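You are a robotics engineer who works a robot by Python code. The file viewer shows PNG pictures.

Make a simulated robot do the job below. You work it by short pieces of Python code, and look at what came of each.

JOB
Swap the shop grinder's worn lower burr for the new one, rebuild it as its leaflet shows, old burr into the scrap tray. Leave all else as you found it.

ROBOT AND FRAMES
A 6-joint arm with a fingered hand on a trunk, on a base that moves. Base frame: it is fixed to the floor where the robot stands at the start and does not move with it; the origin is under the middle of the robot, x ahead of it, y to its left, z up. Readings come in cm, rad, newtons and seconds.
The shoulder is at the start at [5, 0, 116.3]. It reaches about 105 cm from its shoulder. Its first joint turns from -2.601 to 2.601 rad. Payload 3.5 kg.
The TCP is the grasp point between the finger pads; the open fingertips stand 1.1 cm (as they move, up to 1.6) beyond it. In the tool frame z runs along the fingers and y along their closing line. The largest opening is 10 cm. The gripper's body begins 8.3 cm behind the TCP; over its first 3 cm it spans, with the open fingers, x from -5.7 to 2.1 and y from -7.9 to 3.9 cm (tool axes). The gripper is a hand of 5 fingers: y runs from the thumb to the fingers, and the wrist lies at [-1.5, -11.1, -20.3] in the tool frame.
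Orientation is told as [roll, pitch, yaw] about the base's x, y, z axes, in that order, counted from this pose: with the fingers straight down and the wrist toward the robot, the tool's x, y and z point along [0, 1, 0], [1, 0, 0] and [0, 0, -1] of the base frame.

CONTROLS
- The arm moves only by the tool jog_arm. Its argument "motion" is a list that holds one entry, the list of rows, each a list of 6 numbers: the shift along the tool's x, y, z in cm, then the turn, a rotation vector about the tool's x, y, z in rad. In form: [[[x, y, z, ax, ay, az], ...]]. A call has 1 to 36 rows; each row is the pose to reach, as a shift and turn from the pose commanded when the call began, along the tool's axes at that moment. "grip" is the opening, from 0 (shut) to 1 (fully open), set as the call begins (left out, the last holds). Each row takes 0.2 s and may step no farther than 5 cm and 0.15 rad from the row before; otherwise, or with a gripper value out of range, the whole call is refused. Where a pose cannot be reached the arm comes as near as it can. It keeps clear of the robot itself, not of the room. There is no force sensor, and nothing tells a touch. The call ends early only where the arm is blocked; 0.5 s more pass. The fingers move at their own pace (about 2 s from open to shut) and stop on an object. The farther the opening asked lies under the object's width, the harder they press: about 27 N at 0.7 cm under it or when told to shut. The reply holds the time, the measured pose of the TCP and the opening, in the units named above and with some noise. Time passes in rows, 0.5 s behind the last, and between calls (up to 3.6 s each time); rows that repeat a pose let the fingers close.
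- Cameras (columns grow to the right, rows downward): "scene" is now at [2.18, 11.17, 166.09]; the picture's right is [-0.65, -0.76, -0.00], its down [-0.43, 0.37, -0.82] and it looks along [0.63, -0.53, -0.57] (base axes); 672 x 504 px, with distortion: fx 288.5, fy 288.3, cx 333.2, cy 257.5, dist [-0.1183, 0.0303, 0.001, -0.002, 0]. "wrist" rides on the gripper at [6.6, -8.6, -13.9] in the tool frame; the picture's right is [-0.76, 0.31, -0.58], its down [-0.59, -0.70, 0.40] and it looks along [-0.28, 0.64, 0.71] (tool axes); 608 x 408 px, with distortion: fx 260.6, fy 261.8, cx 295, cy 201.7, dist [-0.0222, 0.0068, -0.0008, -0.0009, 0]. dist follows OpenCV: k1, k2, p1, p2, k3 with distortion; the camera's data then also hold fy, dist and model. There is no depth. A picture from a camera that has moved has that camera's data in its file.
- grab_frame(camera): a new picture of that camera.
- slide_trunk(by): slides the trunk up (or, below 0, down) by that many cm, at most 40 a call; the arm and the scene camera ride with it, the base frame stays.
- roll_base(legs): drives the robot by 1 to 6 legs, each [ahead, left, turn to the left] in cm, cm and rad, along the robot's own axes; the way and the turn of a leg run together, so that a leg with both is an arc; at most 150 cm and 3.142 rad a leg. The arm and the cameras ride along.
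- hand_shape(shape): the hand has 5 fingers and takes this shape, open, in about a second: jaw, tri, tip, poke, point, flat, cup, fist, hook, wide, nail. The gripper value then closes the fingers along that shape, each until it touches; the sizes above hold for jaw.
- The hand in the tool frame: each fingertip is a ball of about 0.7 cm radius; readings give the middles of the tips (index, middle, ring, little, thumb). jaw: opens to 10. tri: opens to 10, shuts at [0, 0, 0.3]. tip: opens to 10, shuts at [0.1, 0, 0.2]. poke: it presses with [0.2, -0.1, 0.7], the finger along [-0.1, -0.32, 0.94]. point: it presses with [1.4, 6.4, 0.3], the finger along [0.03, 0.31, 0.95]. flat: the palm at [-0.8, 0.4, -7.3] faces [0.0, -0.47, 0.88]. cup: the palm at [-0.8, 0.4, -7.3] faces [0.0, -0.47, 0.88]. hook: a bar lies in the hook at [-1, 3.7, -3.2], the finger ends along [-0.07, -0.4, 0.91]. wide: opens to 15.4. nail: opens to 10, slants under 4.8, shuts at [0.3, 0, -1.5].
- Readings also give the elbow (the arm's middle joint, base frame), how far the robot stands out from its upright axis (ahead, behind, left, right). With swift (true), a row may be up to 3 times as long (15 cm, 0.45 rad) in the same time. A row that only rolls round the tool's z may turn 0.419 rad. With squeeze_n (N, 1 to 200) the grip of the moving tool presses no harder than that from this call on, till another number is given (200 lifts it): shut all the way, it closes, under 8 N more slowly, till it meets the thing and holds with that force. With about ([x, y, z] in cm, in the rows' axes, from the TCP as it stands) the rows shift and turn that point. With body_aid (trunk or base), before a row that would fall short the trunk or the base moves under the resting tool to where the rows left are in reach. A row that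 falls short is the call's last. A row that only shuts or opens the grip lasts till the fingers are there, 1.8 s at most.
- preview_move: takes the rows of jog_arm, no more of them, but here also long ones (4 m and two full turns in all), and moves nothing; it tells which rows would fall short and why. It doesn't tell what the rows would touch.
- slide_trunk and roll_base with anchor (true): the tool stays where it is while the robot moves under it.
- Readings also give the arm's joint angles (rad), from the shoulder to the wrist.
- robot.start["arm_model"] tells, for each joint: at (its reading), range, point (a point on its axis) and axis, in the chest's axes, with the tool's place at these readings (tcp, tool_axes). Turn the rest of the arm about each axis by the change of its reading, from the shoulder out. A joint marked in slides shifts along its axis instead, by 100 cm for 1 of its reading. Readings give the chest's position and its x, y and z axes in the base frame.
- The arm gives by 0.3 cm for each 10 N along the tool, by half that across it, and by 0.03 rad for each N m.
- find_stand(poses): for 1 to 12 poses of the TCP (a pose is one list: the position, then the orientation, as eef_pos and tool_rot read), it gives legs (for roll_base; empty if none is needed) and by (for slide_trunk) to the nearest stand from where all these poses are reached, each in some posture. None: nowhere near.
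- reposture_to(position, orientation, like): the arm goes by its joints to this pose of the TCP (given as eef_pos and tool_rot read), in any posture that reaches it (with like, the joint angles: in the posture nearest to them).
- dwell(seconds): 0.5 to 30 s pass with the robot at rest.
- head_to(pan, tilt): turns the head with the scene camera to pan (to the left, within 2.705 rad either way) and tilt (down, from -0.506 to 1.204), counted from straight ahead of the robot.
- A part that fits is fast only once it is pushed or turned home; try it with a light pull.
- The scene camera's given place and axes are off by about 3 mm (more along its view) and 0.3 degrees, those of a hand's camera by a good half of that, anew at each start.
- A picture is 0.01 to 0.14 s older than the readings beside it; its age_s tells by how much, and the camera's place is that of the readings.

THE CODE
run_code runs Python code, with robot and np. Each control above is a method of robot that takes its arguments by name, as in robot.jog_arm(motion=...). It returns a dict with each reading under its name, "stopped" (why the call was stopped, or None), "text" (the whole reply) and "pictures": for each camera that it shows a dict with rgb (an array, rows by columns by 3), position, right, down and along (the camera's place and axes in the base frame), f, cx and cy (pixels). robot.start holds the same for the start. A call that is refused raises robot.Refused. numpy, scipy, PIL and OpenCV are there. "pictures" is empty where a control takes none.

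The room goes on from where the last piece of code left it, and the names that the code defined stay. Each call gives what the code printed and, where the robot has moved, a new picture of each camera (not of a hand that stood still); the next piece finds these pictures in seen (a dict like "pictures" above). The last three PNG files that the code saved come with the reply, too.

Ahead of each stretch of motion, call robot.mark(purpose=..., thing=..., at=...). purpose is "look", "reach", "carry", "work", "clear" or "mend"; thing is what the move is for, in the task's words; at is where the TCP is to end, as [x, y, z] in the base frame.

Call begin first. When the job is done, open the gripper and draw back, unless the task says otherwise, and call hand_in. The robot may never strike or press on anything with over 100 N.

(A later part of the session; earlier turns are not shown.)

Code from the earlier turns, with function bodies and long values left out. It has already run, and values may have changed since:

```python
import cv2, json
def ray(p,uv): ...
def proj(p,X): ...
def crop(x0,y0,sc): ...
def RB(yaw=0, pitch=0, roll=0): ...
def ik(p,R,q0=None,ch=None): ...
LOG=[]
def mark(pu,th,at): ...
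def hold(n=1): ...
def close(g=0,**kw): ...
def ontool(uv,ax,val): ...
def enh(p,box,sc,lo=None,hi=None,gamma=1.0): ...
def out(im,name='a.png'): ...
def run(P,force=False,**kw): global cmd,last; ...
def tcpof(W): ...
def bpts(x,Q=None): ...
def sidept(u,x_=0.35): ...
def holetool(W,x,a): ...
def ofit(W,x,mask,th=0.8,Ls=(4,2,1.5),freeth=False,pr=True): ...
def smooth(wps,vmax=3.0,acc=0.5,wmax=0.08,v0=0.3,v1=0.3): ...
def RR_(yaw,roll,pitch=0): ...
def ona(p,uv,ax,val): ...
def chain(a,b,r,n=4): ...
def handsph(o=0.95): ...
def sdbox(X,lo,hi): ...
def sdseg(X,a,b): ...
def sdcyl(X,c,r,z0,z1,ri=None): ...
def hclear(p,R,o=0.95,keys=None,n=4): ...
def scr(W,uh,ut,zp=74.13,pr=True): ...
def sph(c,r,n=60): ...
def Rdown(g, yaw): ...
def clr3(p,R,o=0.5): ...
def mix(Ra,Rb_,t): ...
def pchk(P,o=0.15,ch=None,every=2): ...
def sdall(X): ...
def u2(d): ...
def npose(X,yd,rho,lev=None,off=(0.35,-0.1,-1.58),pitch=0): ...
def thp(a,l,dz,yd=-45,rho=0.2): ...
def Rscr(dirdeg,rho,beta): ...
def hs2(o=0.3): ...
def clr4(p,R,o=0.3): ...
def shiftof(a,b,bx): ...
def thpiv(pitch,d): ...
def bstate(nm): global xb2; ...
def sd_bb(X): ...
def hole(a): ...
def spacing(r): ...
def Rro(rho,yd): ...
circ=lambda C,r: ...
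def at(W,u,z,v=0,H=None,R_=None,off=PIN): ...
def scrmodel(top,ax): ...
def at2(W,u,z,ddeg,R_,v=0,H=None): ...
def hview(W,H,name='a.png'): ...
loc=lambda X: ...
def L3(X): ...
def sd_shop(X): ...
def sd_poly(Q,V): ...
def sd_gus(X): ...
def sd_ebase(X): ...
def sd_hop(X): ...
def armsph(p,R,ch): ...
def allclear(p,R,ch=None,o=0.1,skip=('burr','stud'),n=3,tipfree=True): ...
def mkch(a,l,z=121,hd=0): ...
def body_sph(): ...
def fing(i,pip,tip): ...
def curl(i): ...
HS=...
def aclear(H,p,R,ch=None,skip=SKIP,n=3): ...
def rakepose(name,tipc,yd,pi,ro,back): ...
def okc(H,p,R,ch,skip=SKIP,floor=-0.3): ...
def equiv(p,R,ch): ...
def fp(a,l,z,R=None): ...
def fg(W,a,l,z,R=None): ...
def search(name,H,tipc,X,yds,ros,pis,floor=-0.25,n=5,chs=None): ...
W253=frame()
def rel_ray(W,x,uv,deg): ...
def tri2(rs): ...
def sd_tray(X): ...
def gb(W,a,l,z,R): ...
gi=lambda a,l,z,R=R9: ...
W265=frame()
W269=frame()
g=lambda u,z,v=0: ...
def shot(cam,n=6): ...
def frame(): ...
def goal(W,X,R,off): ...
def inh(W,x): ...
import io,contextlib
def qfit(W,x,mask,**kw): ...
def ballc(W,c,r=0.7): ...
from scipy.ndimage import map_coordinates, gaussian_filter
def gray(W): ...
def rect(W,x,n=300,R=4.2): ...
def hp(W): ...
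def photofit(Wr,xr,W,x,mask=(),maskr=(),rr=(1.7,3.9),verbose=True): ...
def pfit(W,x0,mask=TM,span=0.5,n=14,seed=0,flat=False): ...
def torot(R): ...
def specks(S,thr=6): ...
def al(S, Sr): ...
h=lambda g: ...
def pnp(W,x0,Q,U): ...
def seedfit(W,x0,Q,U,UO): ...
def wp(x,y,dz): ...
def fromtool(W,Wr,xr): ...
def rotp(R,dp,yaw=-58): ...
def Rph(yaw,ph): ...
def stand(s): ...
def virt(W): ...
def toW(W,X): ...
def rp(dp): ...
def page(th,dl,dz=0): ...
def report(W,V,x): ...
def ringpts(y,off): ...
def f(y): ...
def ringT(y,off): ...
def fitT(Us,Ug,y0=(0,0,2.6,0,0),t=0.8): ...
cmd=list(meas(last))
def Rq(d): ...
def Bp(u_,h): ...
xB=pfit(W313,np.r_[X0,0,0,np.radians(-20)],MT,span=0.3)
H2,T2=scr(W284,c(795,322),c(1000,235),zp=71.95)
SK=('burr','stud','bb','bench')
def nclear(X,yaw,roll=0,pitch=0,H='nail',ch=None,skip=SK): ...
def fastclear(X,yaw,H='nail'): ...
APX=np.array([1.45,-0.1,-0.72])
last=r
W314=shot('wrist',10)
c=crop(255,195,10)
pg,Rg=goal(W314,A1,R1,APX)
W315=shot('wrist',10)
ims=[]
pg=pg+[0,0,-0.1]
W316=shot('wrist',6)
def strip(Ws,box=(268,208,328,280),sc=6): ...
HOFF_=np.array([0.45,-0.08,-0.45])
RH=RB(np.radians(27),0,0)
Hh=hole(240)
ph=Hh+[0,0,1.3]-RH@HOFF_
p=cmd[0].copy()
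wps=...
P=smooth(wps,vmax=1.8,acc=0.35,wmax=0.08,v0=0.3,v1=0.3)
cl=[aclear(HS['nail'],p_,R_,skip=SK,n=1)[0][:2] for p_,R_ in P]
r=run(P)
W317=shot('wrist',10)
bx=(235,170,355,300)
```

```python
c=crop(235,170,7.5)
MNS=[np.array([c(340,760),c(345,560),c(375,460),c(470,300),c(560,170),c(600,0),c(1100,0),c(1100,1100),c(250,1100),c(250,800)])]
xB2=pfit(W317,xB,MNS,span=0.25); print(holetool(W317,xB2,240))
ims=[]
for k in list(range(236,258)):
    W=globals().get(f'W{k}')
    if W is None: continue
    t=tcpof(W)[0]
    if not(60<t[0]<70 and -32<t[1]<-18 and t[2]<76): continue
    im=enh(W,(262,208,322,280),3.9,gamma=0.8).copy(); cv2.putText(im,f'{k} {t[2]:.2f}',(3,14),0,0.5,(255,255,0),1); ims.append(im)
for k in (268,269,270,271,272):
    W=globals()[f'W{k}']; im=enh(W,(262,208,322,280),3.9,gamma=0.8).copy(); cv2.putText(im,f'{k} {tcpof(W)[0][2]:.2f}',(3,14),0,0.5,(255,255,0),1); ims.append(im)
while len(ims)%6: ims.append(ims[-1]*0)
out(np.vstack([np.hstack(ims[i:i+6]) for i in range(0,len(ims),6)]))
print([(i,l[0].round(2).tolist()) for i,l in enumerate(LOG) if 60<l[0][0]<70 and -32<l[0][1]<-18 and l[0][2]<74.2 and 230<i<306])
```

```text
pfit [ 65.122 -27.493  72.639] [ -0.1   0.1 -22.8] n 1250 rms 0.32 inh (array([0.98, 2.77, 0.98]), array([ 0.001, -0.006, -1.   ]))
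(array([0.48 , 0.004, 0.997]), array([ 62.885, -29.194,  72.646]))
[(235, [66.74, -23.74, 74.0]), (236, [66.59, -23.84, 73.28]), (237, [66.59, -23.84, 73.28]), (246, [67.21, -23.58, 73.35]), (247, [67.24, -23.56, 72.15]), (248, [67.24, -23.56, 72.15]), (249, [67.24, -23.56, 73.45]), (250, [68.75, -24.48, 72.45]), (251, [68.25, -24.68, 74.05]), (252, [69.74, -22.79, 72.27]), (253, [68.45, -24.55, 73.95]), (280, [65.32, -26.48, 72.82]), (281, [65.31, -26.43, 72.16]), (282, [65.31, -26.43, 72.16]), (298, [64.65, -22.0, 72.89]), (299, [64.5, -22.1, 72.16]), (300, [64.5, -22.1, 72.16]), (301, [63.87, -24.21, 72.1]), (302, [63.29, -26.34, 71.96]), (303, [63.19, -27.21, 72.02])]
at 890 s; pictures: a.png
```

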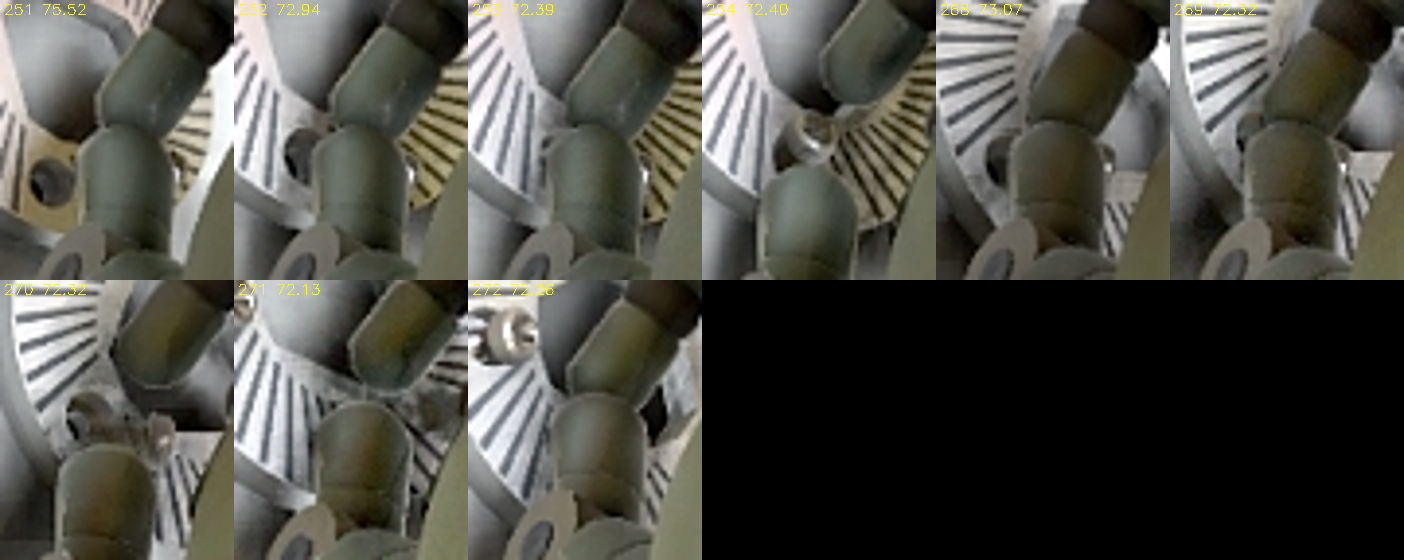

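```python
for k in (253,269):
    W=globals()[f'W{k}']; pt,Rt=tcpof(W); best=None
    for yw in np.arange(-60,60,8):
        for dd in (0,):
            Hh_=pt+Rt@np.array([0.5,0,-0.4]); 
    # seed from the hole under the pinch, for each hole direction
    cands=[]
    for ang in np.arange(0,360,6):
        C=np.r_[(Hh_-2.81*u2(ang))[:2],72.68]; cands.append(np.r_[C,0,0,np.radians(ang)])
    g=np.arange(-4,4.01,0.15); A_,B_=np.meshgrid(g,g); Q=np.c_[A_.ravel(),B_.ravel(),0*A_.ravel()]; r_=np.hypot(Q[:,0],Q[:,1]); Q=Q[(r_>2.1)&(r_<3.6)]
    H_=np.abs(gaussian_filter(gray(W),0.6)-gaussian_filter(gray(W),2)); H_=gaussian_filter(H_,2)
    sc=[map_coordinates(H_,proj(W,bpts(x,Q))[:,::-1].T,order=1).mean() for x in cands]
    x=cands[int(np.argmax(sc))]
    bb=None
    for dy in (-0.15,0,0.15):
        with contextlib.redirect_stdout(io.StringIO()): xx=pfit(W,x+[0,0,0,0,0,dy],MNS,span=0.5,n=6)
        print(k,xx.round(2),holetool(W,xx,0)[0])
bx2=(275,228,320,268)
out(np.hstack([enh(W,bx2,10,gamma=0.7) for W in (W253,W269,W317)]))
```

```text
253 [ 66.72 -23.64  72.16  -0.06  -0.04   4.16] [0.504 0.283 0.132]
253 [ 66.45 -23.97  72.52  -0.     0.01   4.35] [-0.052 -0.018 -0.151]
253 [ 66.55 -23.92  72.42   0.     0.     4.36] [-0.102  0.09  -0.022]
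269 [ 66.   -23.51  73.35  -0.15  -0.2    2.25] [ 0.419 -0.454 -0.366]
269 [ 66.   -23.51  73.35  -0.15  -0.2    2.25] [ 0.419 -0.454 -0.366]
269 [ 66.03 -23.29  73.15   0.04  -0.03   2.31] [ 0.481 -0.679 -0.853]
at 890 s; pictures: a.png
```

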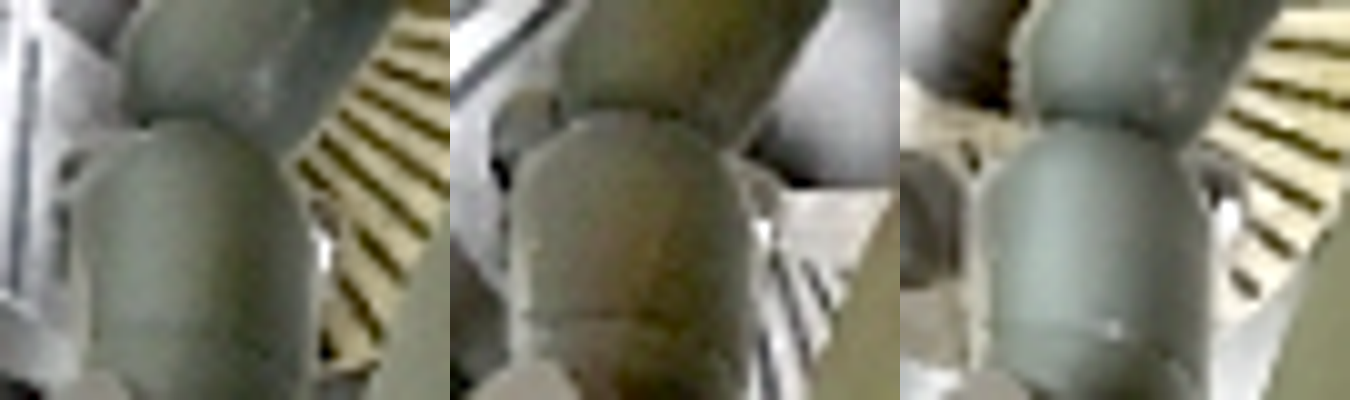

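```python
hd=ontool((304.7,250.7),2,-1.15); print('head',hd,'W253 hole',ontool((287,248.3),2,-0.3),'head',ontool((303.2,254.5),2,-1.15),'W269 hole',ontool((285,244.2),2,-0.36),'head',ontool((303.9,250.2),2,-1.15))
Hh=holetool(W317,xB2,240)[1]
```

```text
head [-0.506 -0.134 -1.15 ] W253 hole [ 0.315 -0.208 -0.3  ] head [-0.493 -0.432 -1.15 ] W269 hole [ 0.583 -0.081 -0.36 ] head [-0.439 -0.139 -1.15 ]
at 890 s; pictures: none, as the robot has not moved
```

```python
pg,Rg=goal(W317,Hh,RH,[0.29,-0.06,-0.36]); p=cmd[0].copy(); print(pg-p)
P=[(np.r_[(p[:2]+2*pg[:2])/3,p[2]-0.35],Rg),(np.r_[pg[:2],pg[2]+0.55],Rg),(np.r_[pg[:2],pg[2]+0.2],Rg),(pg,Rg)]
r=run(P)
W318=shot('wrist',10); xB2=pfit(W318,xB2,MNS,span=0.2); print(holetool(W318,xB2,240))
out(np.hstack([enh(W,bx2,10,gamma=0.7) for W in (W253,W318)]))
```

```text
[-0.035  0.195 -1.358]
t 891.3 pos [ 62.879 -29.359  72.2  ] err [-0.154  0.094  0.019] rerr [ 1.  4. -5.] gap 0.01 q [0.407, 1.037, 0.0, 0.066, 0.757, -0.73, -1.354]
pfit [ 65.044 -27.538  72.843] [ -0.1  -0.  -22.6] n 1130 rms 0.35 inh (array([ 0.71,  2.67, -0.37]), array([ 0.004,  0.002, -1.   ]))
(array([ 0.203, -0.091, -0.382]), array([ 62.811, -29.244,  72.843]))
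at 891 s; pictures: scene, wrist, a.png
```

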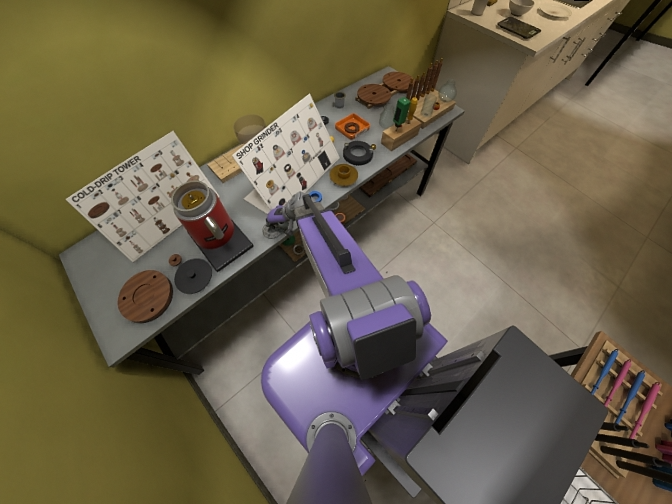

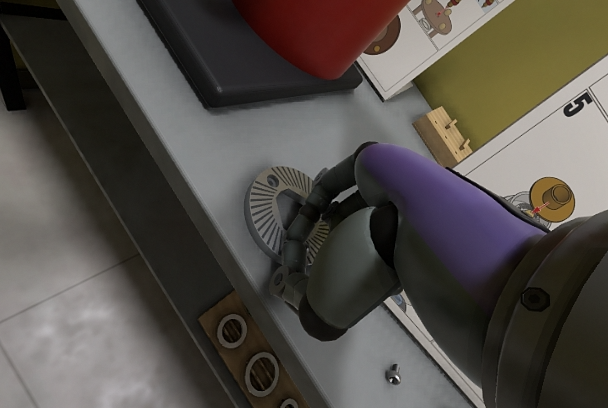

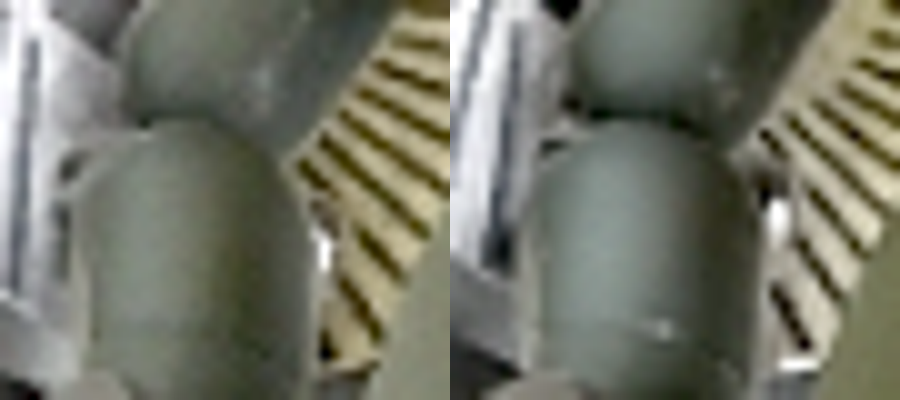

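```python
mark('clear','screw',cmd[0]+[0,0,2])
r=close(0.14)
W319=shot('wrist',10)
bx2=(265,215,325,275)
out(enh(W319,bx2,14,gamma=0.7))
```

```text
t 892.8 pos [ 62.872 -29.372  72.2  ] err [-0.161  0.082  0.019] rerr [ 1.  6. -5.] gap 1.46 q [0.407, 1.037, 0.0, 0.066, 0.757, -0.73, -1.354]
tips [[0.49, 1.51, -1.49], [-0.91, -1.16, -3.32], [-2.26, -1.7, -4.14], [-3.33, -1.64, -4.96], [0.31, -1.51, -1.55]]
at 893 s; pictures: scene, wrist, a.png
```

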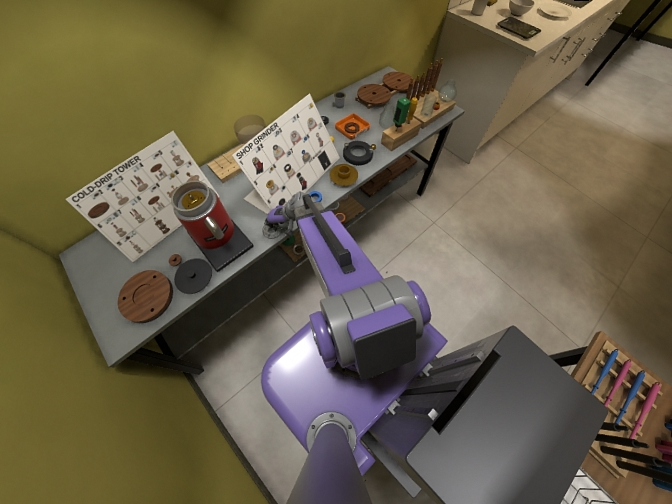

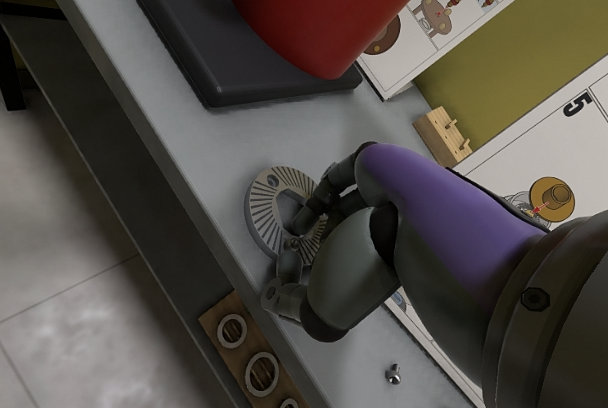

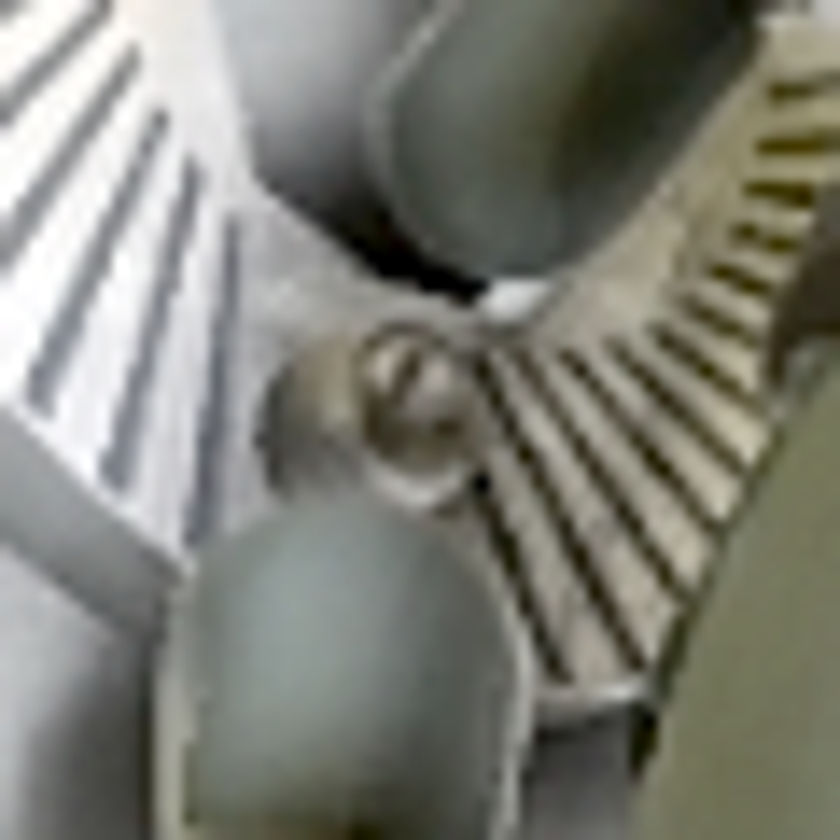

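```python
xB=xB2.copy(); xB[2]=72.72
out(enh(W319,(380,358,410,388),24,gamma=0.8))
for yw in (-90,-85,-80,-75,-70):
    R_=RB(np.radians(yw),0,0); A2=np.r_[H2[:2]+1.9*u2(-3)[:2],72.0]; p_=A2-R_@APX; print(yw,p_.round(2),aclear(HS['nail'],p_,R_,skip=SK,n=2),ik(p_,R_)[1])
Hh=hole(120)
for yw in (-100,-90,-80,-70,-60,60,70,80,90,100): print(yw,nclear(Hh,yw))
```

```text
-90 [ 65.14 -41.18  71.28] [(0.2, 'shop', [7.0, -9.0, -15.0]), (1.7, 'ebase', [1.0, -4.0, -2.0])] []
-85 [ 65.15 -41.31  71.28] [(0.8, 'shop', [7.0, -9.0, -15.0]), (2.0, 'ebase', [1.0, -4.0, -2.0])] []
-80 [ 65.18 -41.43  71.28] [(1.5, 'shop', [7.0, -9.0, -15.0]), (2.3, 'ebase', [1.0, -4.0, -2.0])] []
-75 [ 65.21 -41.55  71.28] [(2.1, 'shop', [7.0, -9.0, -15.0]), (2.6, 'ebase', [1.0, -4.0, -2.0])] []
-70 [ 65.26 -41.67  71.28] [(2.4, 'shop', [1.0, 5.0, -4.0]), (2.5, 'ebase', [0.0, 2.0, -2.0])] []
-100 ([(-0.7, 'body', [7.0, -9.0, -15.0]), (0.1, 'spout', [-2.0, -11.0, -20.0])], [])
-90 ([(-0.5, 'body', [7.0, -9.0, -15.0]), (1.2, 'spout', [-2.0, -11.0, -20.0])], [])
-80 ([(0.3, 'body', [7.0, -9.0, -15.0]), (1.2, 'spout', [7.0, -9.0, -15.0])], [])
-70 ([(0.2, 'spout', [7.0, -9.0, -15.0]), (1.5, 'shop', [1.0, 5.0, -4.0])], [])
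-60 ([(0.0, 'spout', [7.0, -9.0, -15.0]), (1.3, 'shop', [1.0, 5.0, -4.0])], [])
60 ([(1.9, 'plate', [1.0, 5.0, -4.0]), (2.8, 'shop', [-4.0, -1.0, -10.0])], [])
70 ([(1.6, 'plate', [1.0, 5.0, -4.0]), (2.9, 'shop', [-4.0, -1.0, -10.0])], [])
80 ([(1.5, 'plate', [1.0, 5.0, -4.0]), (2.6, 'shop', [-4.0, -5.0, -12.0])], [])
90 ([(1.5, 'plate', [1.0, 5.0, -4.0]), (1.8, 'shop', [-4.0, -6.0, -11.0])], [])
100 ([(0.8, 'shop', [-4.0, -6.0, -11.0]), (1.6, 'plate', [1.0, 5.0, -4.0])], [])
at 893 s; pictures: a.png
```

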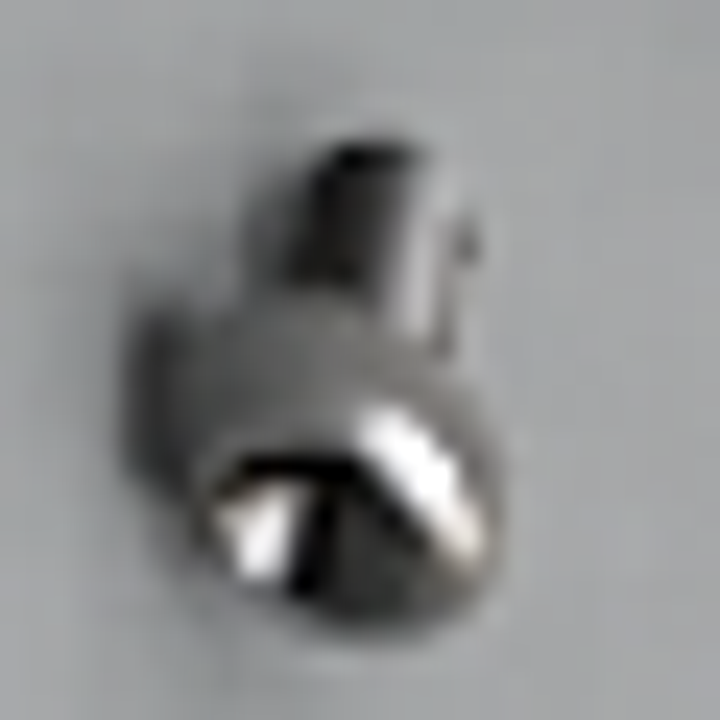

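```python
R2=RB(np.radians(-80),0,0); A2=np.r_[H2[:2]+1.9*u2(-3)[:2],72.0]; p2=A2-R2@APX
p=cmd[0].copy()
wps=[(p+[0,0,1.6],cmd[1]),((62.3,-32.5,74.6),RB(np.radians(0),0,0)),((62.8,-38,74.4),RB(np.radians(-50),0,0)),(p2+[-0.2,0.1,2.0],R2)]
P=smooth(wps,vmax=2.0,acc=0.45,wmax=0.14,v0=0.4,v1=0.3); print(len(P))
cl=[aclear(HS['nail'],p_,R_,skip=SK,n=1)[0][:2] for p_,R_ in P]; print(min(cl))
assert min(cl)[0]>0.7
mark('reach','screw',p2)
r=run(P,grip=0.24); print(r['fingertips'])
W320=shot('wrist',10)
bx=(255,195,335,295)
out(enh(W320,bx,10,gamma=0.8))
```

```text
18
(1.2, 'shop')
t 896.9 pos [ 64.949 -41.418  73.29 ] err [-0.027 -0.086  0.01 ] rerr [-1. -0.  1.] gap 2.32 q [0.26, 1.101, 0.0, 0.113, -0.74, -0.955, 1.552]
[[0.3, 1.89, -1.39], [-0.95, -1.14, -3.16], [-2.26, -1.7, -4.14], [-3.26, -1.63, -4.84], [0.31, -2.02, -1.46]]
at 897 s; pictures: scene, wrist, a.png
```

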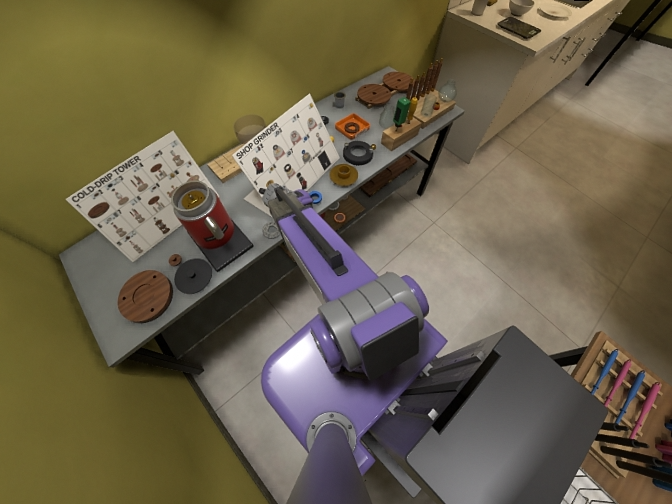

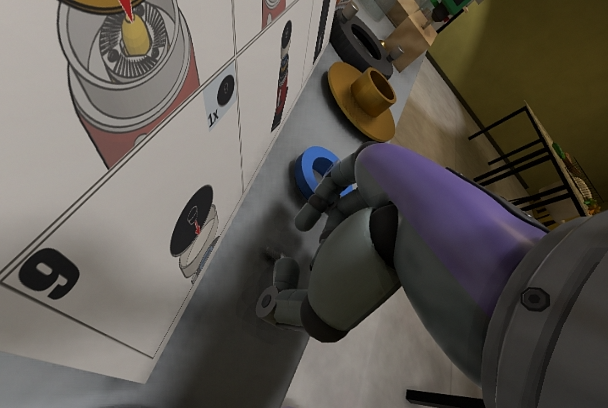

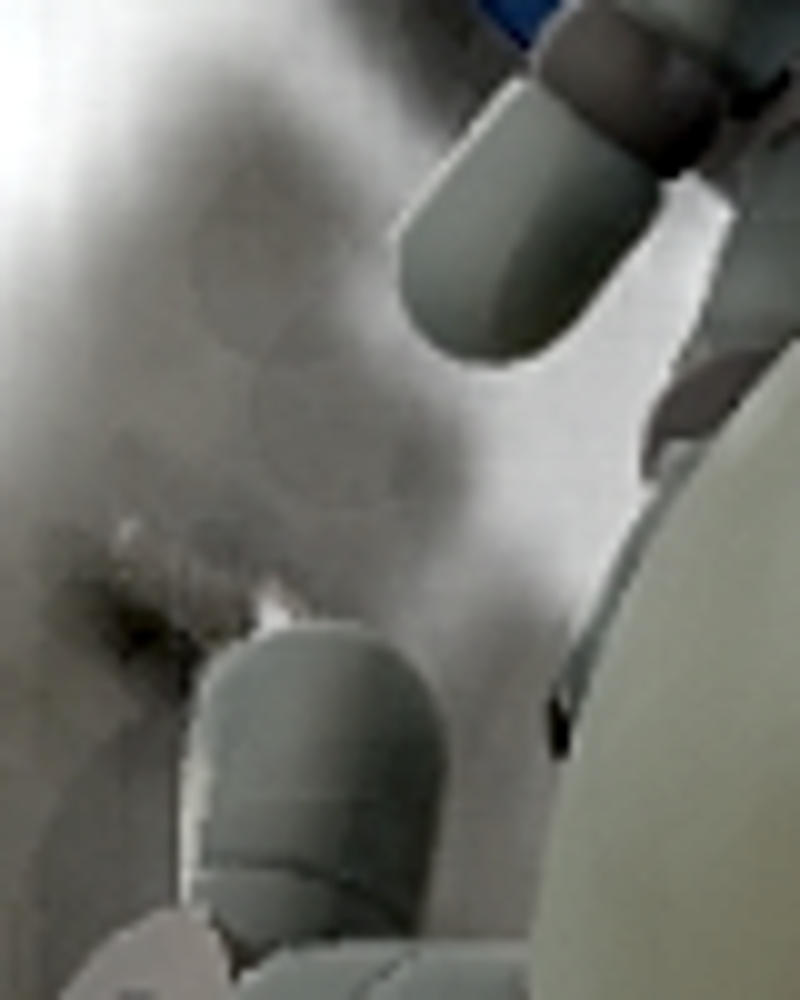

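```python
c=crop(255,195,10)
H2b,T2b=scr(W320,c(255,645),c(120,545),zp=72.1); print(tcpof(W320)[0],cmd[0])
d2=np.degrees(np.arctan2(*(T2b-H2b)[1::-1])); d2=(d2-3)/2; A2=np.r_[T2b[:2]+0.75*u2(d2)[:2],72.1]
pg,Rg=goal(W320,A2,R2,APX); pg[2]=71.25; p=cmd[0].copy(); print(pg)
P=[(np.r_[(p[:2]+2*pg[:2])/3,p[2]-0.3],Rg),(np.r_[pg[:2],pg[2]+1.1],Rg),(np.r_[pg[:2],pg[2]+0.55],Rg),(np.r_[pg[:2],pg[2]+0.2],Rg),(pg,Rg)]
r=run(P); print(r['fingertips'])
W321=shot('wrist',10); print(tcpof(W321)[0])
bx3=(272,212,327,277)
out(np.hstack([enh(W,bx3,11,gamma=0.7) for W in (W321,W315)]))
```

```text
head [ 64.718 -40.987  72.52 ] tip [ 65.842 -40.96   72.3  ] len 1.15 dir 1.0 | tool [-0.075 -0.421  0.962] [ 1.037 -0.252  1.182]
[ 64.865 -41.392  73.481] [ 64.976 -41.332  73.28 ]
[ 65.292 -41.26   71.25 ]
t 898.3 pos [ 65.329 -41.222  71.45 ] err [0.037 0.038 0.2  ] rerr [ 2. -1.  5.] gap 2.32 q [0.257, 1.077, 0.0, 0.126, -0.754, -0.935, 1.576]
[[0.3, 1.89, -1.39], [-0.95, -1.14, -3.16], [-2.26, -1.7, -4.14], [-3.26, -1.63, -4.84], [0.31, -2.02, -1.46]]
[ 65.269 -41.337  71.648]
at 898 s; pictures: scene, wrist, a.png
```

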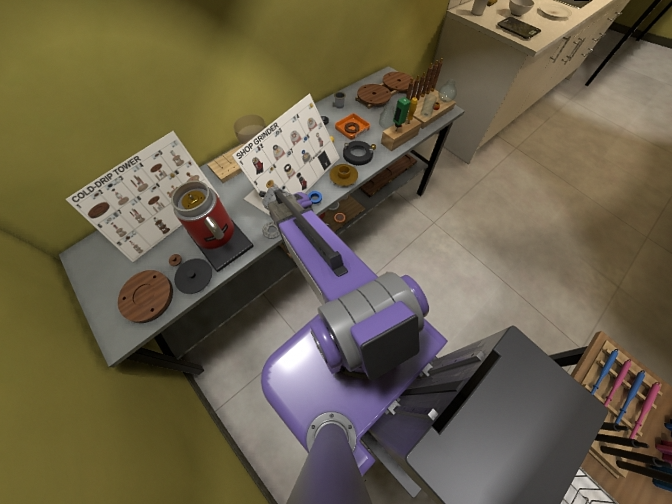

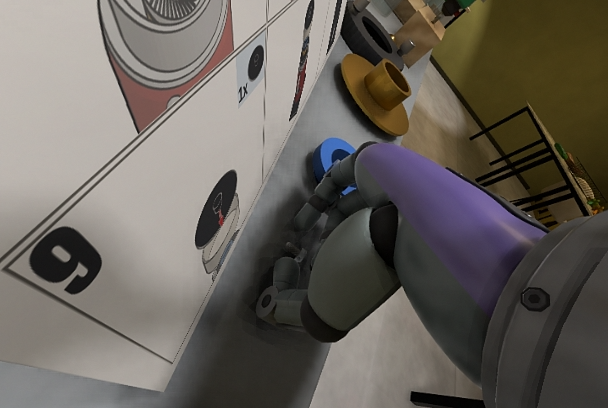

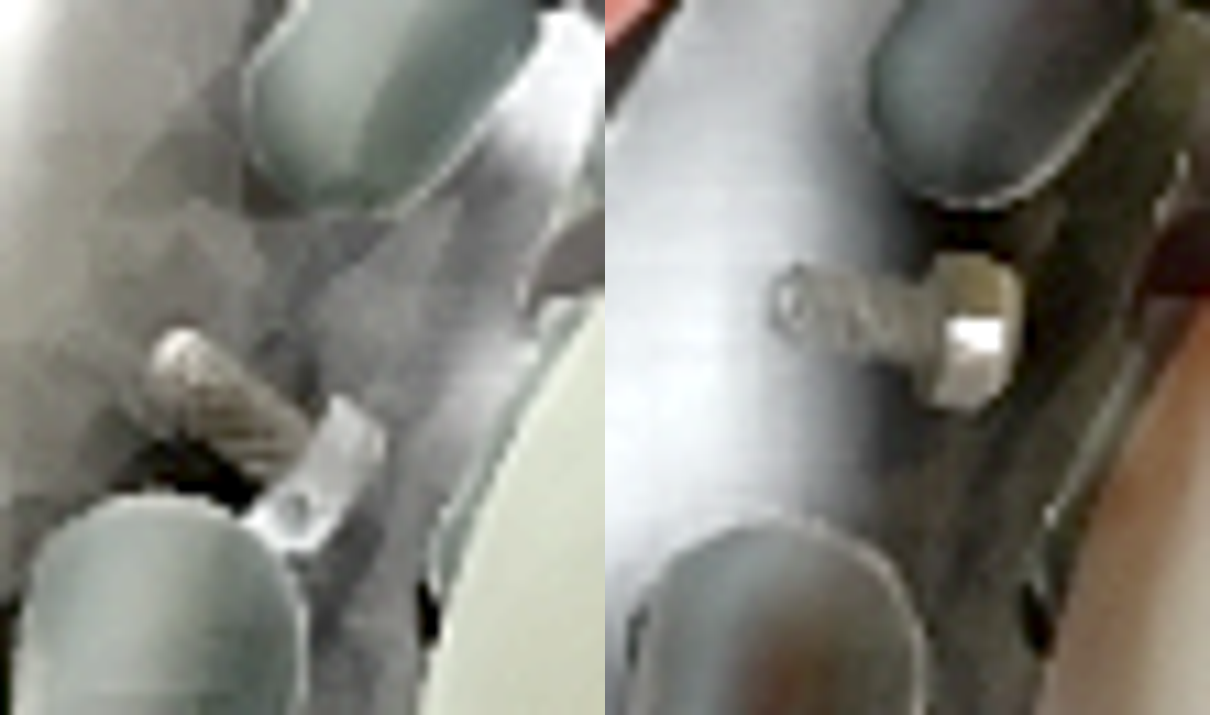

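```python
hd=ontool((300.6,255),2,-1.02); tp=ontool((287.4,244.4),2,-0.78); print(hd,tp, 'ref W315',ontool((304.8,241.7),2,-1.05),ontool((288.3,238.5),2,-0.8))
ap=hd+(tp-hd)/np.linalg.norm(tp-hd)*1.9; print('apex',ap)
dx=np.clip(ap[0]-1.42,-0.3,0.3); dy=np.clip(ap[1]+0.1,-0.3,0.3); print(dx,dy)
pg2=pg+Rg@np.array([dx,dy,0])+[0,0,-0.05]
r=run([((pg+pg2)/2+[0,0,0.1],Rg),(pg2+[0,0,0.05],Rg),(pg2,Rg)])
r=run(hold(9),grip=0,squeeze_n=5); print(r['fingertips'],spacing(r))
W322=shot('wrist',6); strip([W322,W316])
```

```text
[-0.4   -0.489 -1.02 ] [ 0.61  -0.262 -0.78 ] ref W315 [-0.351  0.51  -1.05 ] [ 0.715  0.125 -0.8  ]
apex [ 1.406 -0.084 -0.591]
-0.014322524853002339 0.01629145825193637
t 899.2 pos [ 65.312 -41.269  71.39 ] err [0.031 0.01  0.19 ] rerr [ 2. -1.  5.] gap 2.32 q [0.257, 1.077, 0.0, 0.126, -0.754, -0.935, 1.574]
t 902.3 pos [ 65.345 -41.207  71.36 ] err [0.065 0.072 0.16 ] rerr [3. 1. 5.] gap 0.0 q [0.257, 1.077, 0.0, 0.126, -0.752, -0.937, 1.574]
[[0.56, 0.45, -1.81], [-0.79, -1.57, -4.44], [-2.33, -1.91, -5.23], [-3.18, -1.64, -6.02], [0.38, -0.73, -1.62]] 1.2086769626331098
at 902 s; pictures: scene, wrist, a.png
```

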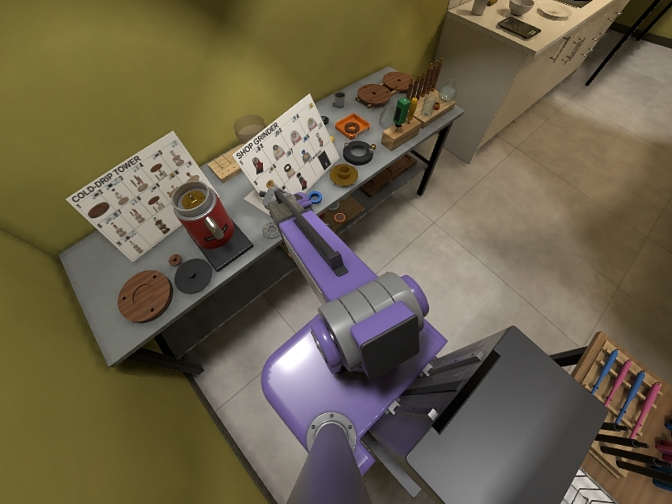

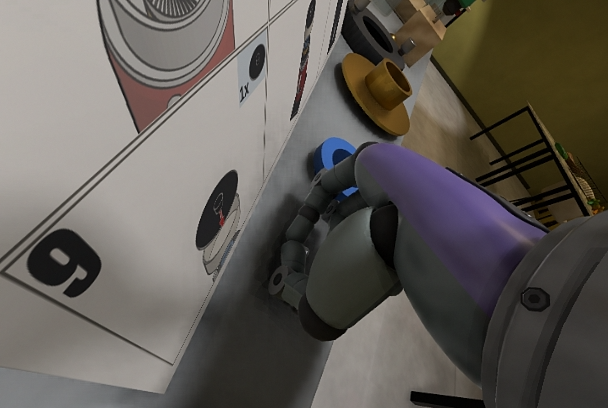

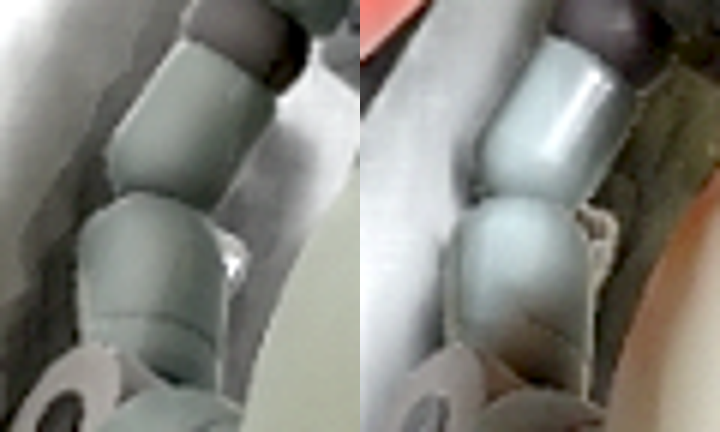

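```python
RH=RB(np.radians(80),0,0); Hh=hole(120); ph=Hh+[0,0,1.3]-RH@np.array([0.3,-0.06,-0.45])
p=cmd[0].copy()
wps=[(p+[-0.1,0,1.4],cmd[1]),((63.3,-38.5,74.2),RB(np.radians(-52),0,0)),((62.6,-32.5,74.7),RB(np.radians(5),0,0)),((63.6,-27.5,74.6),RB(np.radians(58),0,0)),(ph,RH)]
P=smooth(wps,vmax=1.8,acc=0.4,wmax=0.13,v0=0.3,v1=0.3); print(len(P),ph)
cl=[aclear(HS['nail'],p_,R_,skip=SK,n=1)[0][:2] for p_,R_ in P]; print(min(cl))
assert min(cl)[0]>0.7
mark('carry','screw',ph-[0,0,1.3])
r=run(P); print(r['fingertips'],spacing(r))
W323=shot('wrist',10)
xB2=pfit(W323,xB,MNS,span=0.3); print(holetool(W323,xB2,120))
bx=(235,190,365,330)
out(enh(W323,bx,7,gamma=0.8))
```

```text
26 [ 64.988 -24.744  73.567]
(1.3, 'shop')
t 907.9 pos [ 64.811 -24.72   73.52 ] err [-0.178  0.024 -0.047] rerr [-1.  1.  3.] gap 0.0 q [0.337, 1.138, 0.0, 0.152, 0.661, -1.311, -1.948]
[[0.61, 0.34, -1.71], [-0.75, -1.54, -4.68], [-2.27, -1.92, -5.34], [-3.18, -1.64, -6.02], [0.29, -0.61, -1.67]] 1.0032447358446492
pfit [ 64.985 -27.738  72.802] [  0.1   0.6 -22.3] n 665 rms 0.21 inh (array([-0.61, -2.76,  0.96]), array([-0.01 , -0.004, -1.   ]))
(array([ 0.231, -0.077,  0.937]), array([ 64.61 , -24.953,  72.813]))
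at 908 s; pictures: scene, wrist, a.png
```

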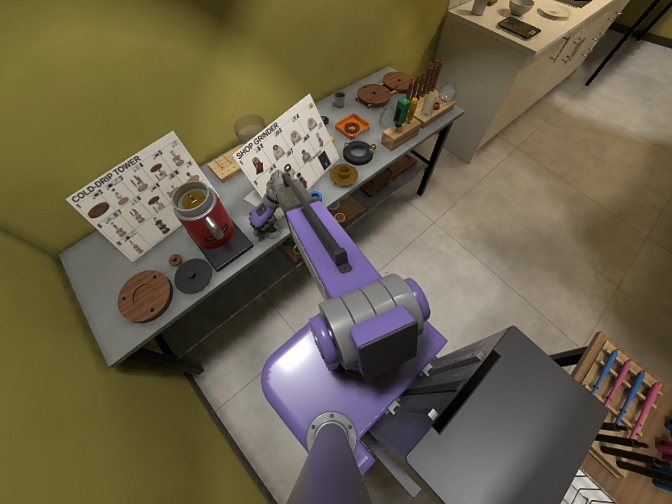

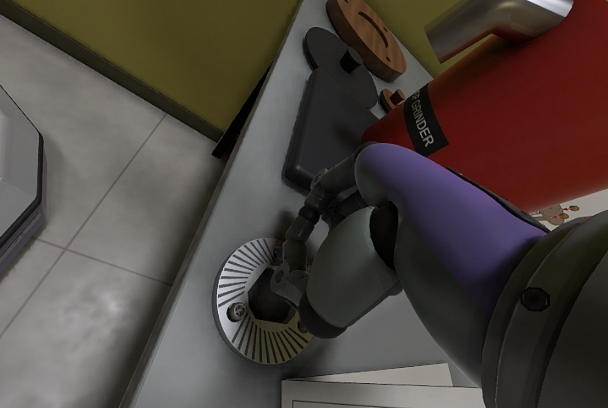

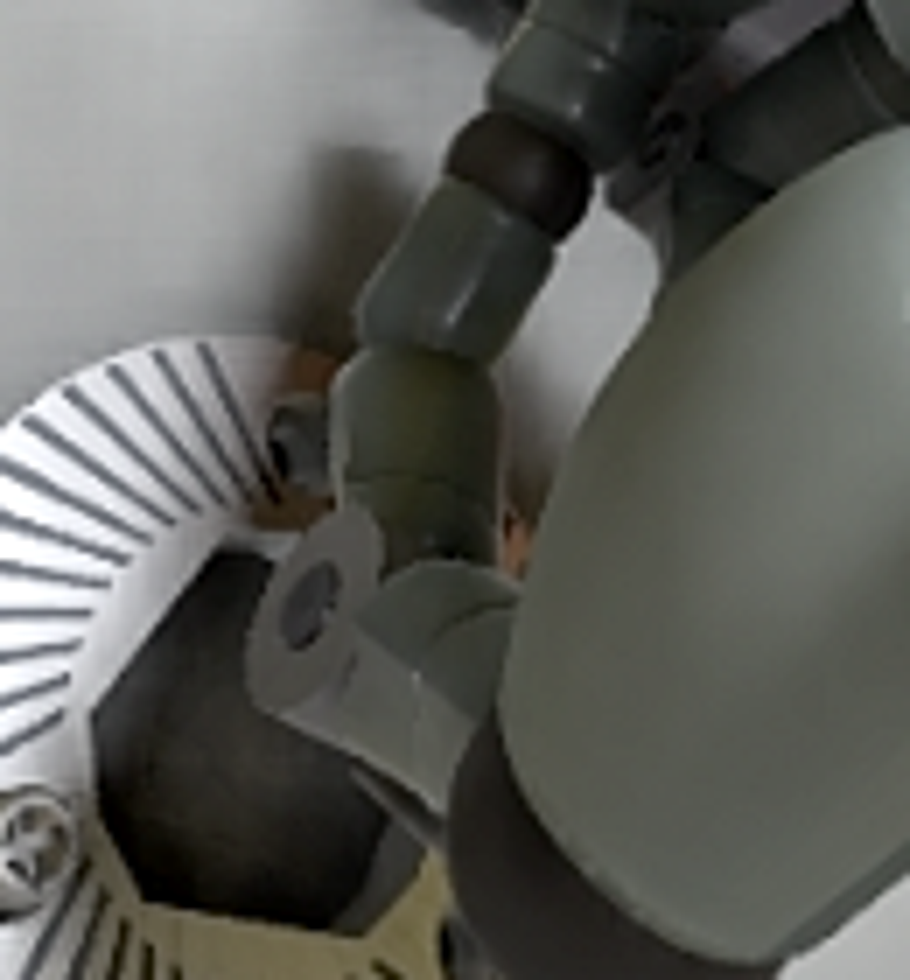

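```python
import inspect
W324=shot('wrist',8); S213=shot('scene',8)
out(enh(W324,(0,0,608,408),2,gamma=0.8),'a.png')
out(enh(W324,(250,200,370,300),10,gamma=0.7),'b.png')
out(enh(S213,(0,0,672,504),2,gamma=0.8),'c.png')
print(last['fingertips'],last['finger_gap'],spacing(last)); print(cmd[0])
```

```text
[[0.61, 0.34, -1.71], [-0.75, -1.54, -4.68], [-2.27, -1.92, -5.34], [-3.18, -1.64, -6.02], [0.29, -0.61, -1.67]] 0.0 1.0032447358446492
[ 64.988 -24.744  73.567]
at 908 s; pictures: a.png, b.png, c.png
```

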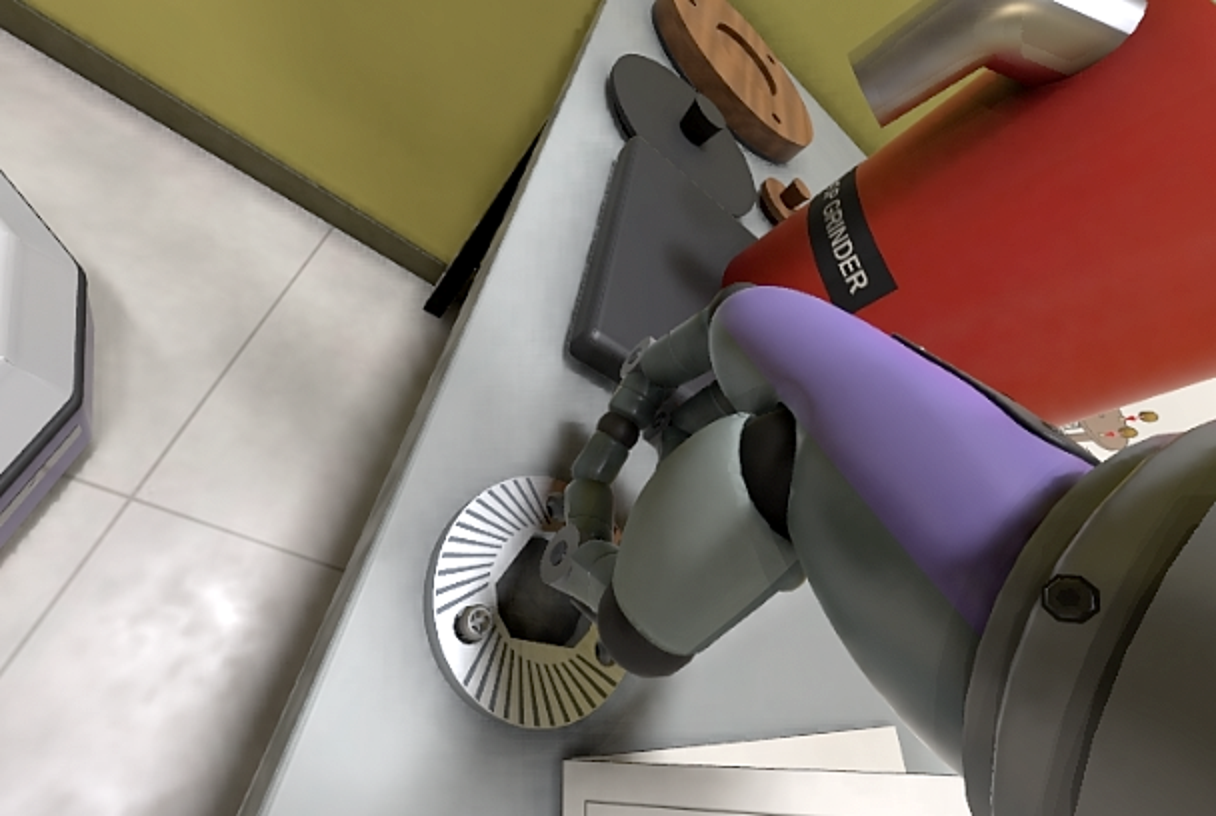

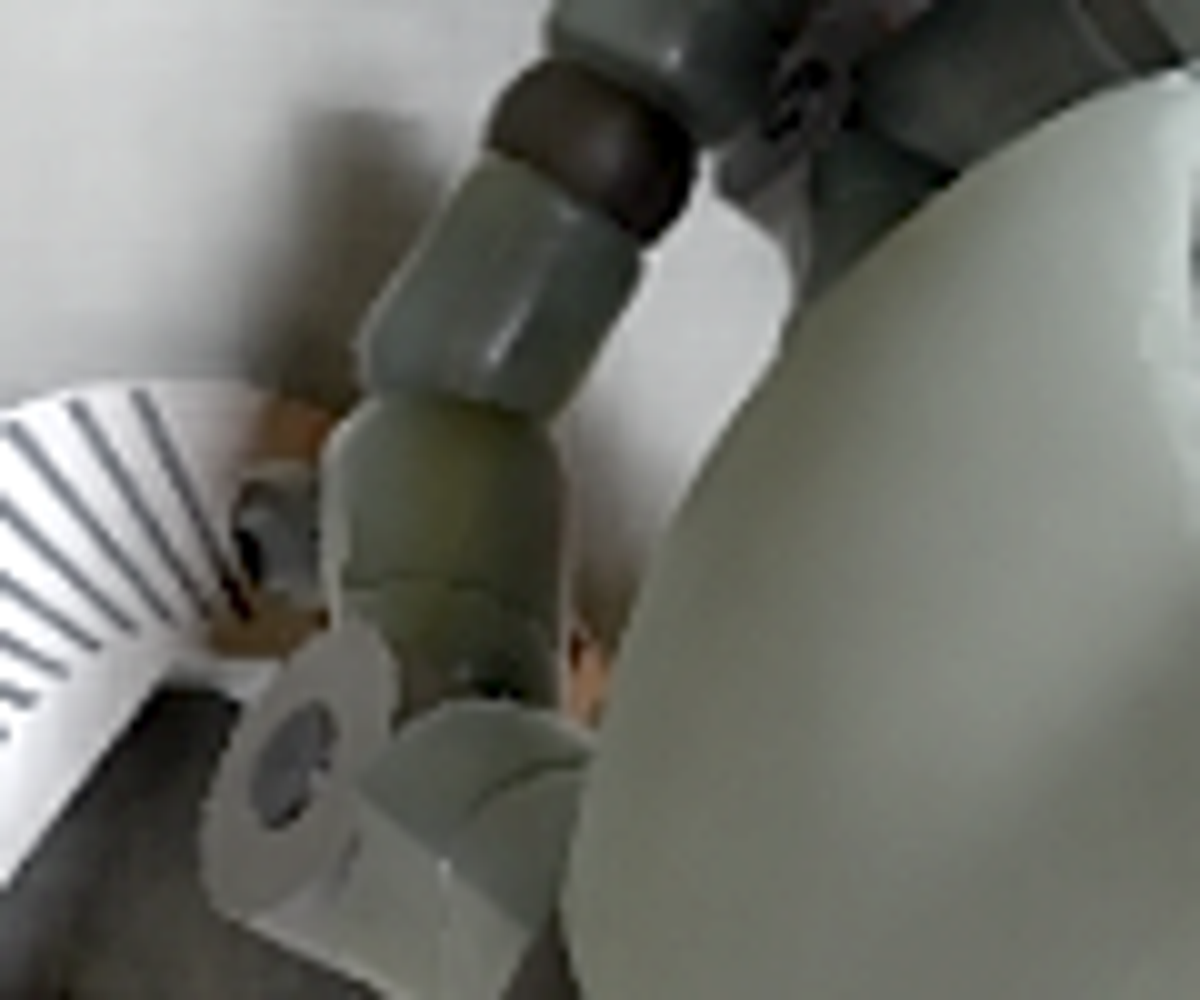

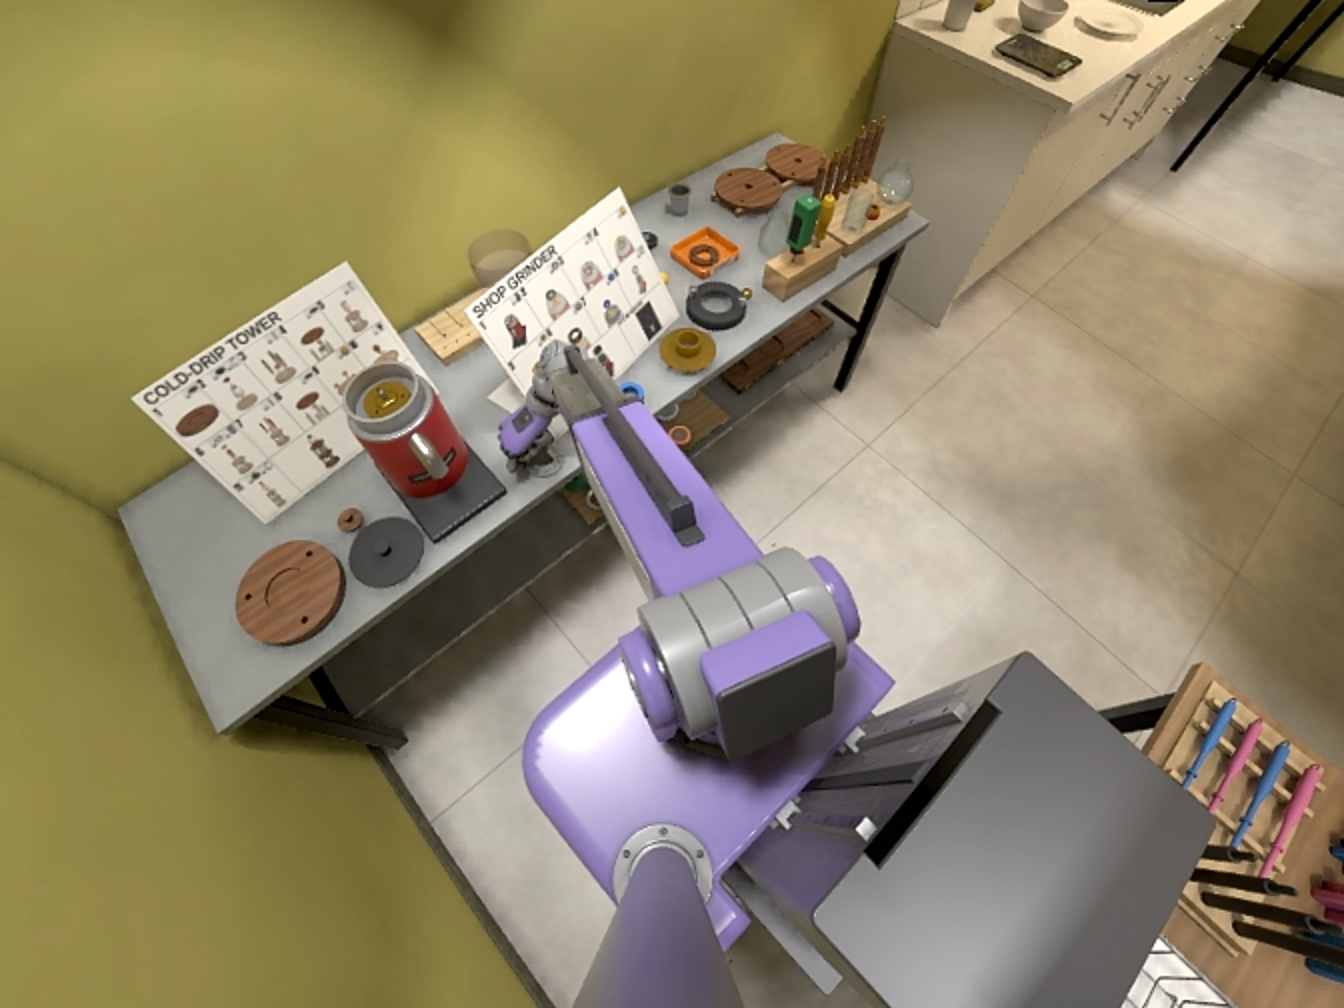

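```python
S214=shot('scene',24)
out(enh(S214,(230,170,380,290),8,gamma=0.9),'a.png')
out(enh(S214,(180,230,480,400),4,gamma=1.0),'b.png')
for X in [(64.7,-41,72),(63.3,-38.5,72),(62.6,-32.5,72),(37.6,-80.8,0),(55,-35,0),(59,-35,0)]: print(X,proj(S214,X))
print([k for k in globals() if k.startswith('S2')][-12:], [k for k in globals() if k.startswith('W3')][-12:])
```

```text
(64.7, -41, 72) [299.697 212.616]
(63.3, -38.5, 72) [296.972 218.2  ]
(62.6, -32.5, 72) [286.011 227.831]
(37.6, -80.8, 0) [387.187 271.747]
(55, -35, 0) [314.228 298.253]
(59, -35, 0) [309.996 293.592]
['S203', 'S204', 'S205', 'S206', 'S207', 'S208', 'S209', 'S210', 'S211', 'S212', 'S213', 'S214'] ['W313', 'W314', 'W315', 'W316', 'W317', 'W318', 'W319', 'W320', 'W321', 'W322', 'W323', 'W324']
at 908 s; pictures: a.png, b.png
```

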